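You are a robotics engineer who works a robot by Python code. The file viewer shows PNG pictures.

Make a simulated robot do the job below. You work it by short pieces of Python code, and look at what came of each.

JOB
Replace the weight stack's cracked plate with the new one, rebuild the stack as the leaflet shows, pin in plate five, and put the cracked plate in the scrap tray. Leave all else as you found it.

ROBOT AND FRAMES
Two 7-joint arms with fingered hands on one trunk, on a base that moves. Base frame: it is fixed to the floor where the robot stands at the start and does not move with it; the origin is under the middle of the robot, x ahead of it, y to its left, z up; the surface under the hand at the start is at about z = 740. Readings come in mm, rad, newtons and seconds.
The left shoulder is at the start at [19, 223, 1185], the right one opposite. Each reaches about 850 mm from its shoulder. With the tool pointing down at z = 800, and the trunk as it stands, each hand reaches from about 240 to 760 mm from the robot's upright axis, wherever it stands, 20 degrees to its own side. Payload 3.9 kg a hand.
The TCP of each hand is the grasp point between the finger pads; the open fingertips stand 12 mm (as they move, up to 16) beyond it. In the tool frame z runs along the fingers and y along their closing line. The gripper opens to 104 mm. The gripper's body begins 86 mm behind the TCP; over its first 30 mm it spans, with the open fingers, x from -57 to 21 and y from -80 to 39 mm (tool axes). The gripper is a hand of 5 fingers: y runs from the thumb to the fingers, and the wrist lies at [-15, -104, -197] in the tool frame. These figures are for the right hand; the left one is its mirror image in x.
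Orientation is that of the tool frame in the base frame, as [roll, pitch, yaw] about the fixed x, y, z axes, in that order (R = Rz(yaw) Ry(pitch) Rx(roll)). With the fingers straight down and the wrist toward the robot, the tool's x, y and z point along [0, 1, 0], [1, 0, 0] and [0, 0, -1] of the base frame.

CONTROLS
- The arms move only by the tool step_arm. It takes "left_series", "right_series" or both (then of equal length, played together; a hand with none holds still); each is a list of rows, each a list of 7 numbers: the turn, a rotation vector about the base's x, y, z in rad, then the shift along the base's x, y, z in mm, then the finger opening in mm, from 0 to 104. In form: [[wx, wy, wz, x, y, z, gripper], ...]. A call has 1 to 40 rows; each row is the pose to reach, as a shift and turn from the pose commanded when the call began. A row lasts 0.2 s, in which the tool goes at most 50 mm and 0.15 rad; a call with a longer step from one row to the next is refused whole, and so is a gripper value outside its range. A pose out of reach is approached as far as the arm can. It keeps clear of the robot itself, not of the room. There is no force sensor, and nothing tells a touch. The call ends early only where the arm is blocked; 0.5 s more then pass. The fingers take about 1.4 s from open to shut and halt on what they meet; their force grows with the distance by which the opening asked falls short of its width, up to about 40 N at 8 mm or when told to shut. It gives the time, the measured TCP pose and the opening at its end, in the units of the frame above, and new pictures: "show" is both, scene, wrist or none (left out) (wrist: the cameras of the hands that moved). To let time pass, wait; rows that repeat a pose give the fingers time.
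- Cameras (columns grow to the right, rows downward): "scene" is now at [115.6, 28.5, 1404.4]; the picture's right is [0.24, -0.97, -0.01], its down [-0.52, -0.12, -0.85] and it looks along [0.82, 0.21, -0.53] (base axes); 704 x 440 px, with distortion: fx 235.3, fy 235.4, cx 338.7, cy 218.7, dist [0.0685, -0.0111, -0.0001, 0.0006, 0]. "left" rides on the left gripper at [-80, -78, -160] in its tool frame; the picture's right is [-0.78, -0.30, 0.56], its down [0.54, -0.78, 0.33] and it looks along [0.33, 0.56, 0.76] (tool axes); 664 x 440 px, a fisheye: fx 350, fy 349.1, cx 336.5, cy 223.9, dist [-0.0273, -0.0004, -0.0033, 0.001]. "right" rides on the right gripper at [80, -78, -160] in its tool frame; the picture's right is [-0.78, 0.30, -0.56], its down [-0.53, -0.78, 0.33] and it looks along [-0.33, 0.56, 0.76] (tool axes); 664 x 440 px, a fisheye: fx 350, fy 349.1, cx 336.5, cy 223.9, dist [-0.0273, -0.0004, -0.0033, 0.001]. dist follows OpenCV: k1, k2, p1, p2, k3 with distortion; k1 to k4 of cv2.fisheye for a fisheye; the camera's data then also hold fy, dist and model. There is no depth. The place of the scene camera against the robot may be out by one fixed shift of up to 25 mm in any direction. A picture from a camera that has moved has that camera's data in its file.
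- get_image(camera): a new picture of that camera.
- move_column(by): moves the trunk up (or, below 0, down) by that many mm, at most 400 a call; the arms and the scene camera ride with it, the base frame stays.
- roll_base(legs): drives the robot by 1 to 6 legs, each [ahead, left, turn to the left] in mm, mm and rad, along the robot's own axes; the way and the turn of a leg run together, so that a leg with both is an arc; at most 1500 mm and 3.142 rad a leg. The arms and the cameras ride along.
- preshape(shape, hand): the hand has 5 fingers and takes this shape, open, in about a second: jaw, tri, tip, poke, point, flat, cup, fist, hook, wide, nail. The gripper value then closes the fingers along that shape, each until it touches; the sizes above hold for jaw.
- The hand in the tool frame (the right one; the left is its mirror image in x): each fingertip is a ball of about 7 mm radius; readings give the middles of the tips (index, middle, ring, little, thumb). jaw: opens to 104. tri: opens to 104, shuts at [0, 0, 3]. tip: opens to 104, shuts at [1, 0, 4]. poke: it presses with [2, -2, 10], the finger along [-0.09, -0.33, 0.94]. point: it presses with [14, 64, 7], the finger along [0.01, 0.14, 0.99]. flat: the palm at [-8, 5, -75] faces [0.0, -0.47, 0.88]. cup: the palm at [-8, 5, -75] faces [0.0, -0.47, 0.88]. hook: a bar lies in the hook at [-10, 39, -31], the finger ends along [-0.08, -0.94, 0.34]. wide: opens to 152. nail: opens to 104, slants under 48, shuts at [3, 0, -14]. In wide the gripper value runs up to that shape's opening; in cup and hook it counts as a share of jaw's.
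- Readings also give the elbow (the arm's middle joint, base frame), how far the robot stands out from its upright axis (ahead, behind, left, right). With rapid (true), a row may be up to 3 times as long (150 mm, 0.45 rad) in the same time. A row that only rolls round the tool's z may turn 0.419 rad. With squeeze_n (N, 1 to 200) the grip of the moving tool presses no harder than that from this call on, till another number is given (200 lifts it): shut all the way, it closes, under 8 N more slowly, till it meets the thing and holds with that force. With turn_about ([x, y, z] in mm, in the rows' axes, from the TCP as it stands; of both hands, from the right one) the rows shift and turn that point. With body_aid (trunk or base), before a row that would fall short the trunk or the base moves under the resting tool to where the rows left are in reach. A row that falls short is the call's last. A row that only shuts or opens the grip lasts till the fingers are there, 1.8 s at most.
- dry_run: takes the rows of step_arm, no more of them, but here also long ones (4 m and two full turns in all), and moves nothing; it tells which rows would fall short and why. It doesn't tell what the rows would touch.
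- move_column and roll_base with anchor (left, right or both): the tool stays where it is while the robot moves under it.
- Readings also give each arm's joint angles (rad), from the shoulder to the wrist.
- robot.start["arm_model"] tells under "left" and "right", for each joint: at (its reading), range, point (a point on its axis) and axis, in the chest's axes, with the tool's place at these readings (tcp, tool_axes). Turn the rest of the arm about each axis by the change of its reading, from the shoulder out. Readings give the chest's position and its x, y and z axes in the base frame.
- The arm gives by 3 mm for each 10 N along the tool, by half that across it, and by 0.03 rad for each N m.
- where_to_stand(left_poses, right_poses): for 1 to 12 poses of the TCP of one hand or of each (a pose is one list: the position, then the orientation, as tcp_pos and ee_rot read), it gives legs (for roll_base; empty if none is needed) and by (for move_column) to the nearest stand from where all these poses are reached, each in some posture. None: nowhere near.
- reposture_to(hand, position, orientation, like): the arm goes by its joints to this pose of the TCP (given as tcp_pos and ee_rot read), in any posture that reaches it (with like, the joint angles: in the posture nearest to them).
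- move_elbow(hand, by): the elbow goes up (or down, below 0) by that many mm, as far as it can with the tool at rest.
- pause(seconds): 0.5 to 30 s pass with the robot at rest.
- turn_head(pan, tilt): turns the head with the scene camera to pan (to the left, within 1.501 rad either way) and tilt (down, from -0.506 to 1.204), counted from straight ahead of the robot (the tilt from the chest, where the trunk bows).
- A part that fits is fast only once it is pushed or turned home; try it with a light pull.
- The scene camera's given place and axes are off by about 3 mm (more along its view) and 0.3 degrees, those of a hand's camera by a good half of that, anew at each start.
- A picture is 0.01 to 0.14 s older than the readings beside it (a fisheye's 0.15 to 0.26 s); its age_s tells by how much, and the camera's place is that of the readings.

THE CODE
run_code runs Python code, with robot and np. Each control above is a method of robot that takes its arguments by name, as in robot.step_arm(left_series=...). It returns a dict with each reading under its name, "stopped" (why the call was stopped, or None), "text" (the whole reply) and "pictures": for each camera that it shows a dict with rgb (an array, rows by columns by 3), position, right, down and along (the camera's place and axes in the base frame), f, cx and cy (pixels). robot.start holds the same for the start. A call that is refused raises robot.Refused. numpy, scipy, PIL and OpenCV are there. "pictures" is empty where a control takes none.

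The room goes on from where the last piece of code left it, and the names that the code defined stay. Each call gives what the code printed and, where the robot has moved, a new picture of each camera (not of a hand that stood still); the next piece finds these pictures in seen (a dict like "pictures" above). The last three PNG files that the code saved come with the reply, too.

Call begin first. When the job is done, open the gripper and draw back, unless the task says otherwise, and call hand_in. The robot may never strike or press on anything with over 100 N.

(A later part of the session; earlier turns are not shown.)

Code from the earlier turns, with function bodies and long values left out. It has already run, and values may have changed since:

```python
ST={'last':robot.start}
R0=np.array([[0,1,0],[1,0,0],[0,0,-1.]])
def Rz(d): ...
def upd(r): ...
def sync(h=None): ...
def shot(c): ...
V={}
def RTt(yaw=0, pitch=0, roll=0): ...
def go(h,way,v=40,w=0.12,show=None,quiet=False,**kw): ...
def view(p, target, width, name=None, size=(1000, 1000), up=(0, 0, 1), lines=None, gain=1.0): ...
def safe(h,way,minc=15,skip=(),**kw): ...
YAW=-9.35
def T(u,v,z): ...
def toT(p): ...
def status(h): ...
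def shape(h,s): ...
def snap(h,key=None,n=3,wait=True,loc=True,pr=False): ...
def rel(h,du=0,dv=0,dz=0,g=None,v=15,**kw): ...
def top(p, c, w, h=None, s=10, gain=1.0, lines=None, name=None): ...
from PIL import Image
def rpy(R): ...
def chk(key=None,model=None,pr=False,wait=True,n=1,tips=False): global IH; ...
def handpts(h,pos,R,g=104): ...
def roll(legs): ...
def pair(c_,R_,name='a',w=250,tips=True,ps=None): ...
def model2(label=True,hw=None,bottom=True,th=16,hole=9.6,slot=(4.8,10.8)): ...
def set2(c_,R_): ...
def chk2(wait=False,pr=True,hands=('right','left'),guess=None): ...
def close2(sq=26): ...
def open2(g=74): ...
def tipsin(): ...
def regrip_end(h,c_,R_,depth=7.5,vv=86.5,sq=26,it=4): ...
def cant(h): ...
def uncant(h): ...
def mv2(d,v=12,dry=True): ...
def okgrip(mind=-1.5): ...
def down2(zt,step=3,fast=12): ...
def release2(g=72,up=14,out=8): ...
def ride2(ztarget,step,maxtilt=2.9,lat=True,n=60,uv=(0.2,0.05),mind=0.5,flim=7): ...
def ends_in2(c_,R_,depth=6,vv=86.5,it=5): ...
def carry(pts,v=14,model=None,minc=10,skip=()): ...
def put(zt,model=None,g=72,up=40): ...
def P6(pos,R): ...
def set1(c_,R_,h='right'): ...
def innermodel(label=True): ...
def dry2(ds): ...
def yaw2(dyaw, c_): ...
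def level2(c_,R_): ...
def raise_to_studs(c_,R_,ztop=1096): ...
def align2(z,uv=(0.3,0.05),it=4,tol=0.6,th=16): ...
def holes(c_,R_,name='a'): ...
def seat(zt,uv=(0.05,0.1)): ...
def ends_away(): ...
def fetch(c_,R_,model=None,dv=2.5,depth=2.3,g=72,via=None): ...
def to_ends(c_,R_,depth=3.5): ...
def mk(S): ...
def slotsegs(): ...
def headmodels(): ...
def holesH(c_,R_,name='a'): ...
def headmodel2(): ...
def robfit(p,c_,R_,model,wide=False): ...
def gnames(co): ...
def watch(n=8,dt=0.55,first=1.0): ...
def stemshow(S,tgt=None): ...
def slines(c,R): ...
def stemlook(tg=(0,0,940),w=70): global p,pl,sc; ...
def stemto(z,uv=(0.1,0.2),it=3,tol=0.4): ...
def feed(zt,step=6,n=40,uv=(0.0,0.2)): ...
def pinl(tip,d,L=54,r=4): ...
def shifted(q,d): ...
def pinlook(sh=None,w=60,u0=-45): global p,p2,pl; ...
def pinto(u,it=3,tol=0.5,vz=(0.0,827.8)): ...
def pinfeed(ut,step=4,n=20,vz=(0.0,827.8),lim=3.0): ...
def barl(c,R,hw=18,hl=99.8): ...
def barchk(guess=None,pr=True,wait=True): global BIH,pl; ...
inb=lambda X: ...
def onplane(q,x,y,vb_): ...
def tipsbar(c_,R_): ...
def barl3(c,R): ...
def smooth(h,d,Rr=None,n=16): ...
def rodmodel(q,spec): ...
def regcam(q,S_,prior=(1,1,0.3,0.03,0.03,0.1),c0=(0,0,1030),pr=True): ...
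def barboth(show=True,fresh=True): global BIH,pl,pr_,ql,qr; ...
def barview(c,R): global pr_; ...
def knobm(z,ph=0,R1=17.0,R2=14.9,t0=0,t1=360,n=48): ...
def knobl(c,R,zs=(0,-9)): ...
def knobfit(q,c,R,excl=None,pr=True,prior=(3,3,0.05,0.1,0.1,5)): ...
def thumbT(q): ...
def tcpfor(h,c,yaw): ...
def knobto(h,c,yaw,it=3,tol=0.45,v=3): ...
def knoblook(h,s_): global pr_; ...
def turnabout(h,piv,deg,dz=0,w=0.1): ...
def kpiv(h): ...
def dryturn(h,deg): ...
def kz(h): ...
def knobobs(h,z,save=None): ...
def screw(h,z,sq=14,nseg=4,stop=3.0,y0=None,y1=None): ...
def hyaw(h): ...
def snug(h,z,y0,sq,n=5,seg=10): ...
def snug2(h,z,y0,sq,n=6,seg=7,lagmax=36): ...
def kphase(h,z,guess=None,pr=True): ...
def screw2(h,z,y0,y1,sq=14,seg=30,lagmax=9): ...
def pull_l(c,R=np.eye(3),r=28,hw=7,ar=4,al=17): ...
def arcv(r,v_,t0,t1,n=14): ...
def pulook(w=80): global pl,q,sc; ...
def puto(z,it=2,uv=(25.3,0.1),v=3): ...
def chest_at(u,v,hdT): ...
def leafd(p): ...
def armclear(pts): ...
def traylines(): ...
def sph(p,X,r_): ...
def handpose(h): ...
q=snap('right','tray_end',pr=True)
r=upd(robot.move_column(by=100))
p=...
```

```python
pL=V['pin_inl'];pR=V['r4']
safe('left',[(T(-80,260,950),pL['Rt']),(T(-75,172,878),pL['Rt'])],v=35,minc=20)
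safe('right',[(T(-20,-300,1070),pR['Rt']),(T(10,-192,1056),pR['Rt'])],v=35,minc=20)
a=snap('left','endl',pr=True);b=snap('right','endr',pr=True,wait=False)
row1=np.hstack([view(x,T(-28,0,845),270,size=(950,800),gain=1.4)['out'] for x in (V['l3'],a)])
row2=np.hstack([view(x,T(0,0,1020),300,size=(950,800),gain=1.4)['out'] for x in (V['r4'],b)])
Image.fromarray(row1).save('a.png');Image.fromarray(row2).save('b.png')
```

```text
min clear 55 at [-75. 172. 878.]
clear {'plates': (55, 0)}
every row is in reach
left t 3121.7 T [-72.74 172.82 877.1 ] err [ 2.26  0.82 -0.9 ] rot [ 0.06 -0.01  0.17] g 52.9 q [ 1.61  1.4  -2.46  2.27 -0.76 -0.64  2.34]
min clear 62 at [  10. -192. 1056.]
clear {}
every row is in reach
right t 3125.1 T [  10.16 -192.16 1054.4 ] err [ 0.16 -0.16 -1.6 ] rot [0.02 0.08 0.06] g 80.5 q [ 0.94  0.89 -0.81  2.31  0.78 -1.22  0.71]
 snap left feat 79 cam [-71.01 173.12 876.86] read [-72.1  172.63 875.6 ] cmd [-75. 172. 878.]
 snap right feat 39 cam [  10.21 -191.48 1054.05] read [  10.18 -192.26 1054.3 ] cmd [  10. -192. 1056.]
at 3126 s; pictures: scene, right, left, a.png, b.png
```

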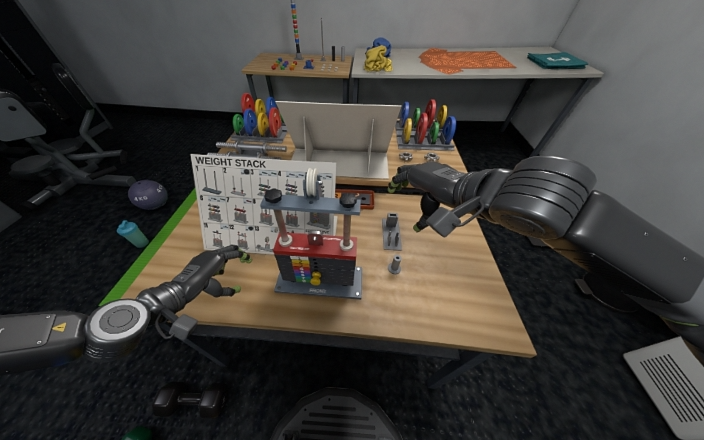

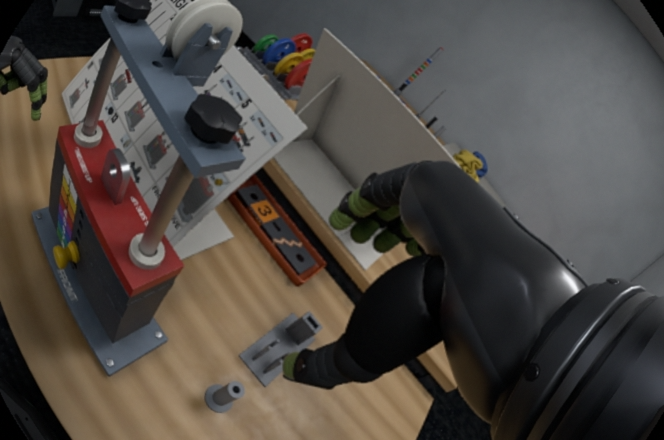

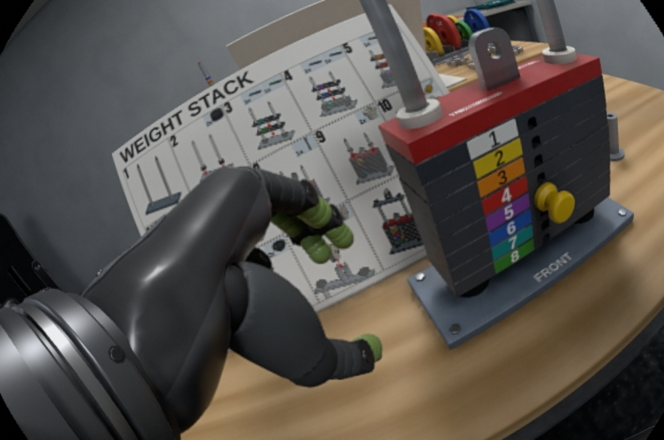

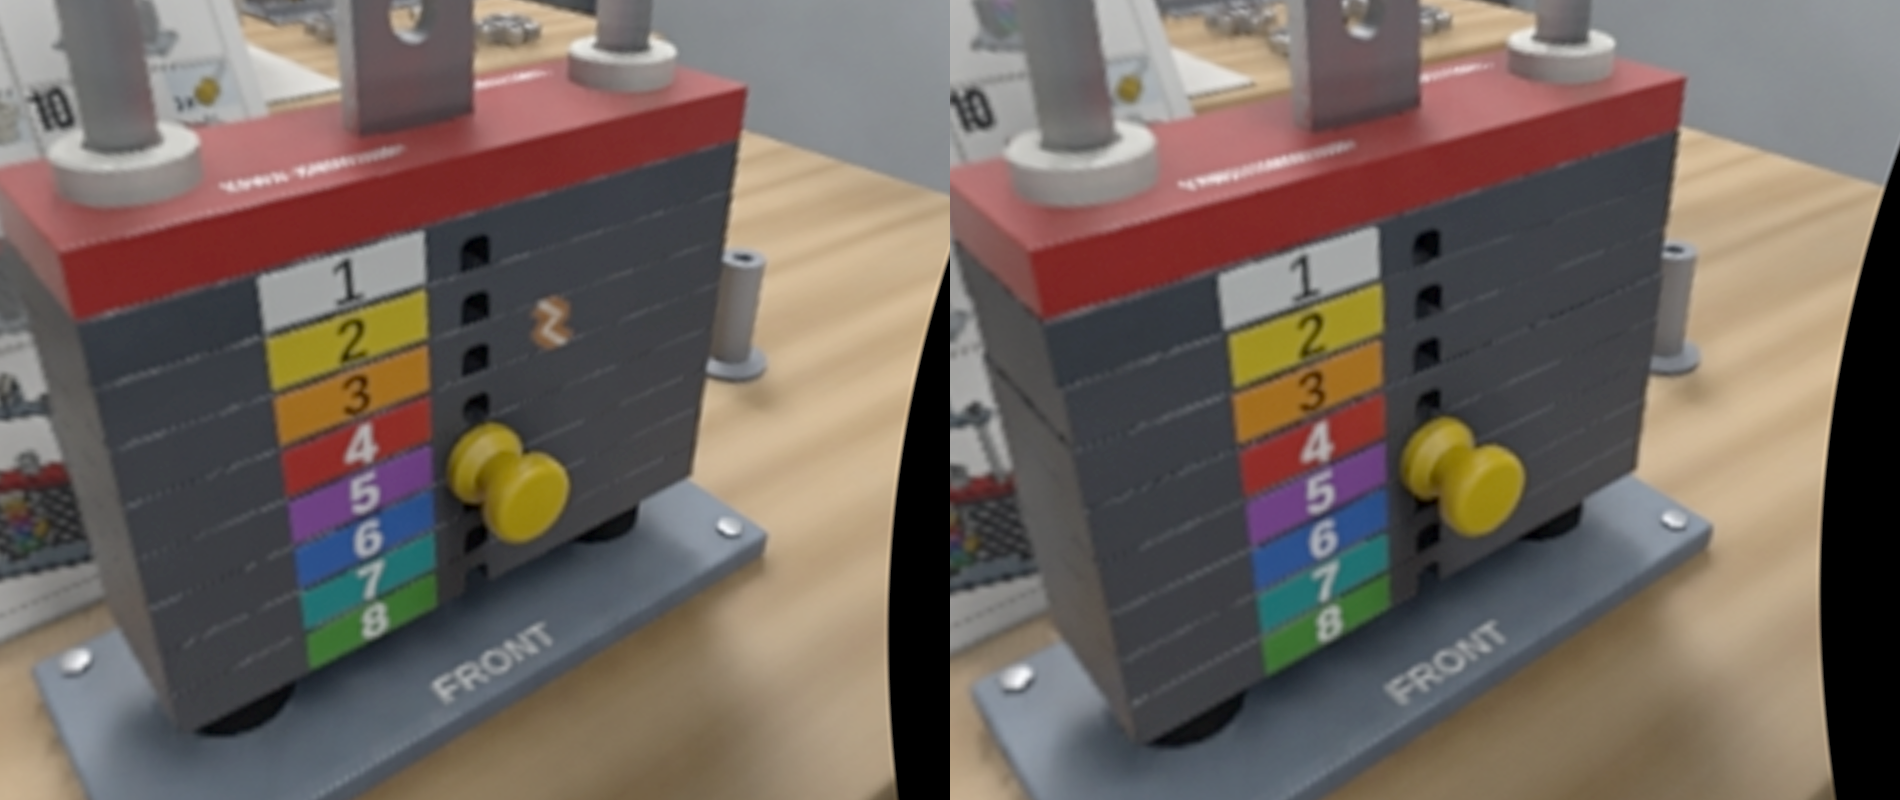

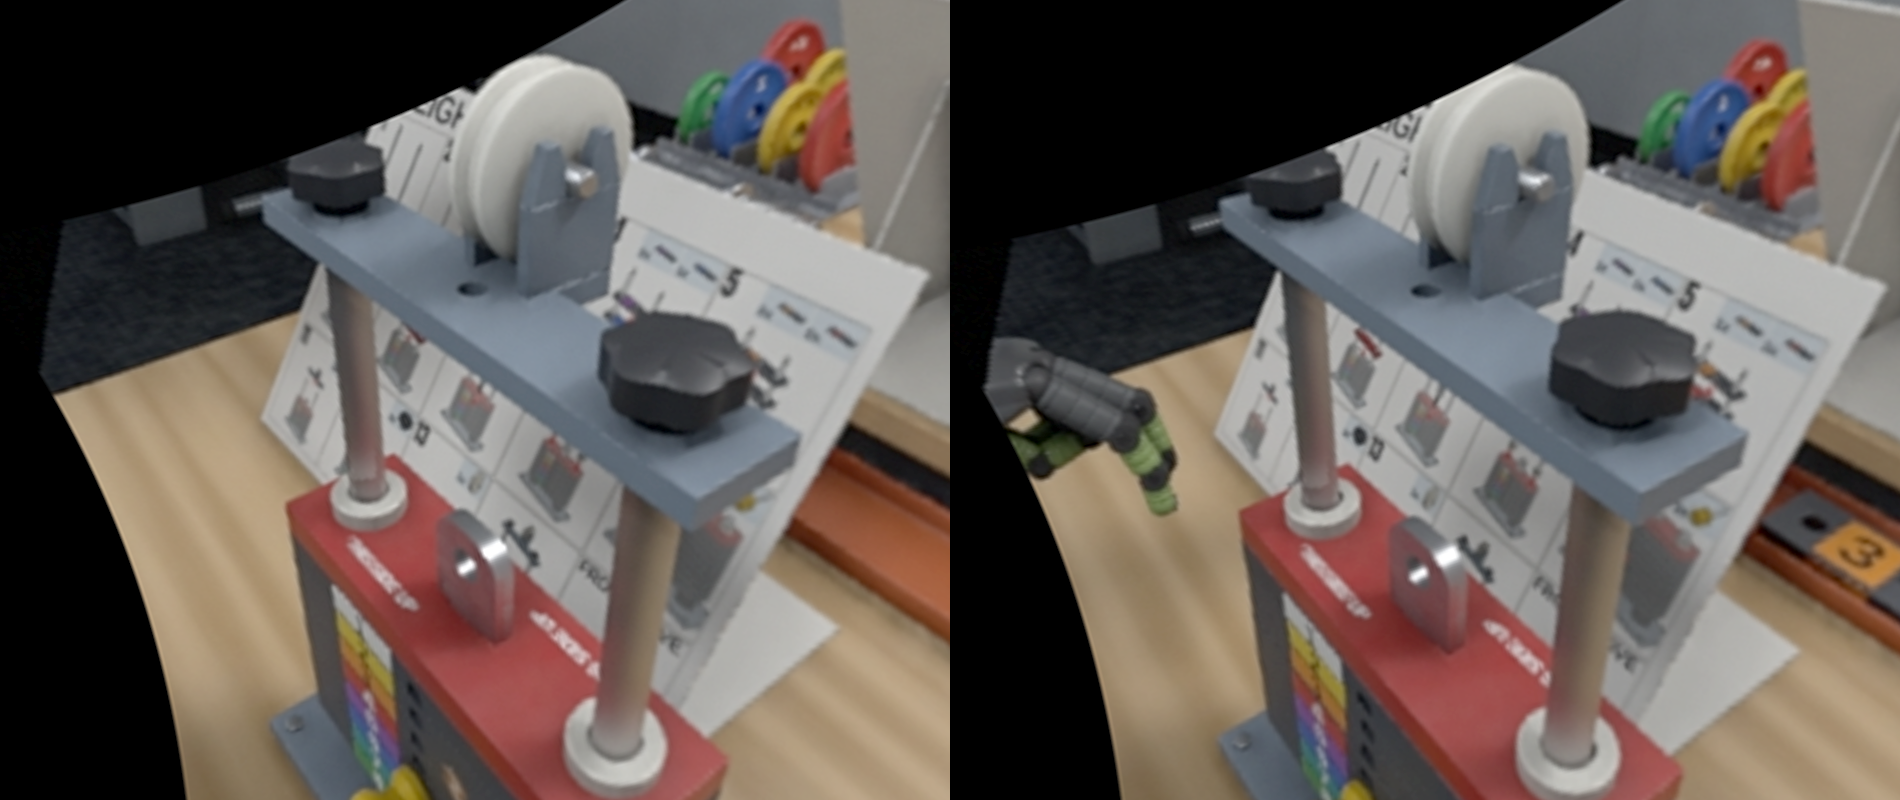

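```python
safe('left',[(T(-85,270,950),None),(T(-90,400,1040),RTt(10,15))],v=35,minc=20)
safe('right',[(T(-20,-320,1065),None),(T(-70,-500,1060),RTt(0,10))],v=35,minc=20)
shape('left','jaw');go('left',[(None,None,104)]);go('right',[(None,None,104)])
upd(robot.pause(seconds=3));sc=shot('scene')
view(sc,T(100,-30,860),900,'a',size=(1400,1000),gain=1.2)
```

```text
min clear 66 at [-76.11 182.89 886.  ]
clear {}
every row is in reach
left t 3128.7 T [ -89.11  400.29 1041.7 ] err [0.89 0.29 1.7 ] rot [-0.36  0.06 -0.01] g 52.9 q [ 0.28  2.27 -0.79  2.23  0.27 -0.23  1.86]
min clear 74 at [   6.67 -206.22 1057.  ]
clear {}
every row is in reach
right t 3131.8 T [ -74.52 -501.42 1058.1 ] err [-4.52 -1.42 -1.9 ] rot [ 0.06  0.11 -0.03] g 80.5 q [ 0.74  2.05 -0.84  2.3   1.27 -0.58  0.73]
left t 3133.7 T [ -88.2   400.94 1040.6 ] err [1.8  0.94 0.6 ] rot [-0.34 -0.05 -0.12] g 96.9 q [ 0.28  2.26 -0.79  2.22  0.27 -0.23  1.86]
right t 3138.9 T [ -74.54 -501.32 1058.1 ] err [-4.54 -1.32 -1.9 ] rot [ 0.06  0.11 -0.03] g 97.4 q [ 0.74  2.05 -0.84  2.3   1.27 -0.58  0.73]
at 3142 s; pictures: scene, right, left, a.png
```

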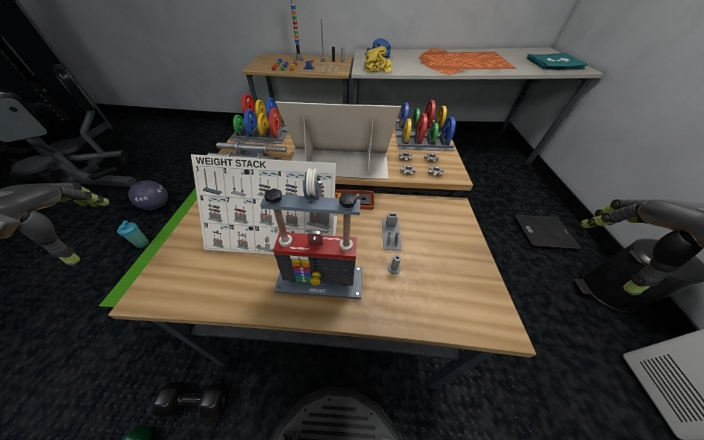

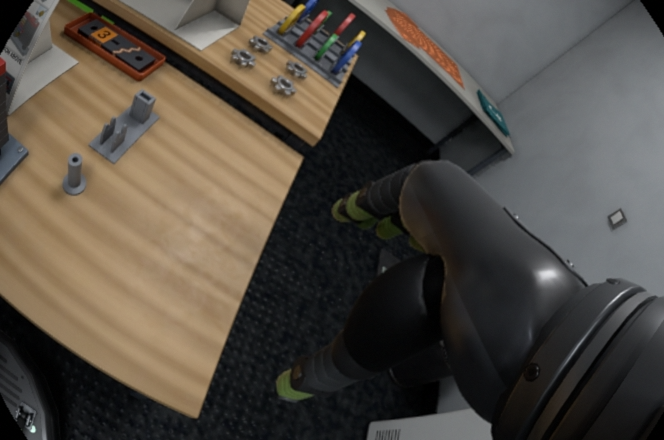

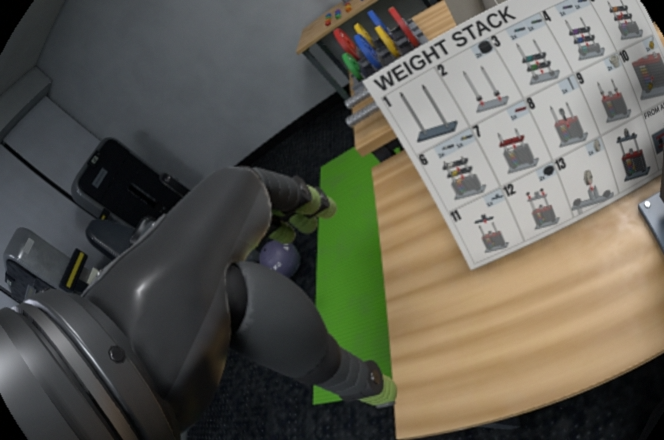

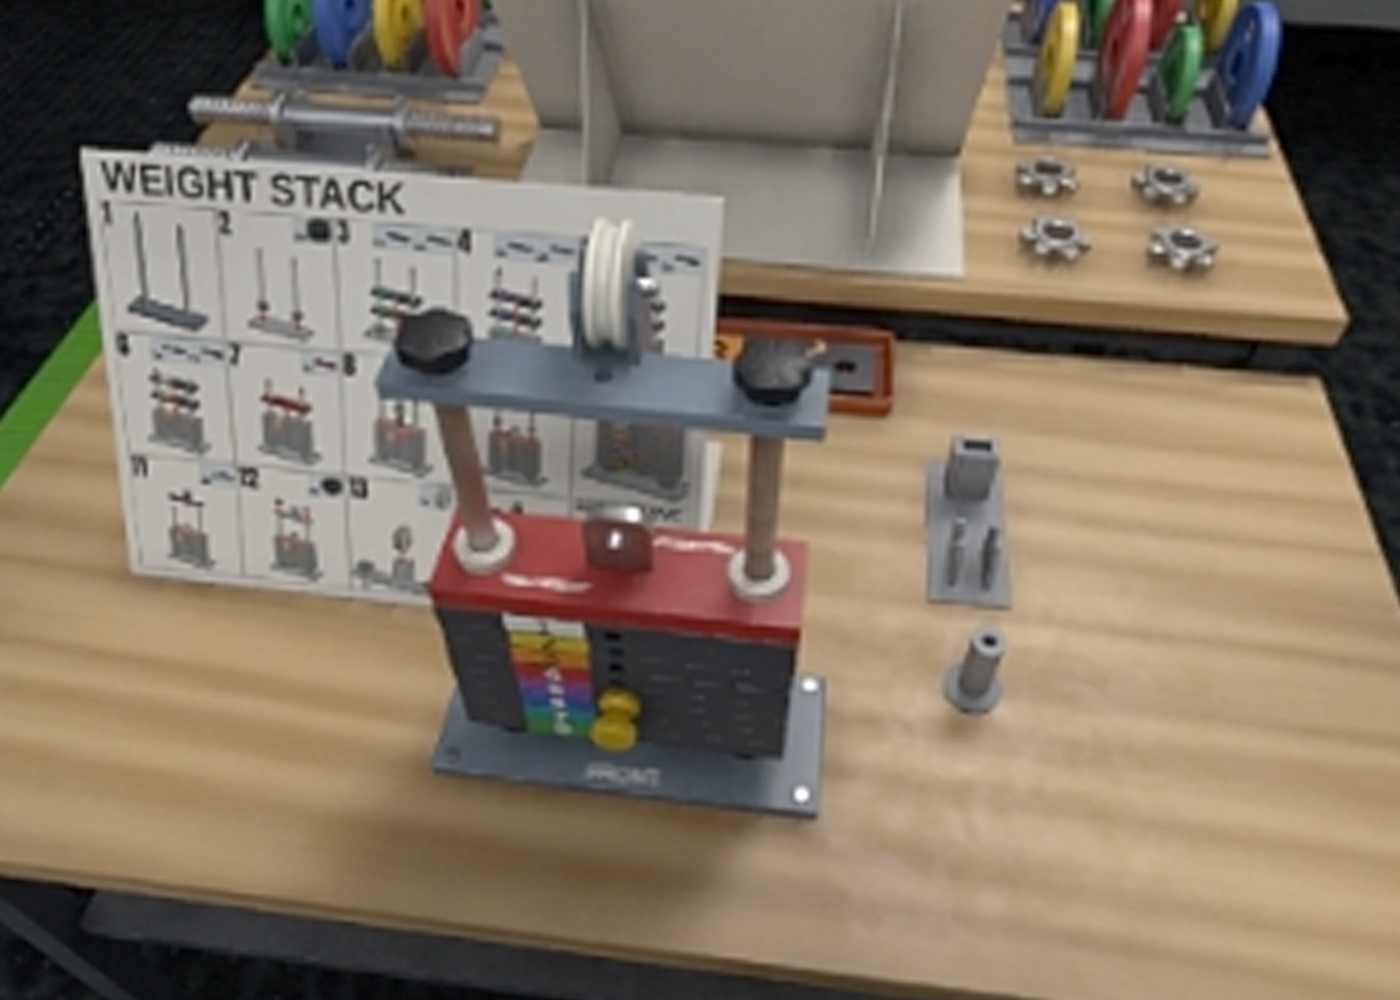

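Request:
hand_in()

```text
Handed in.
```

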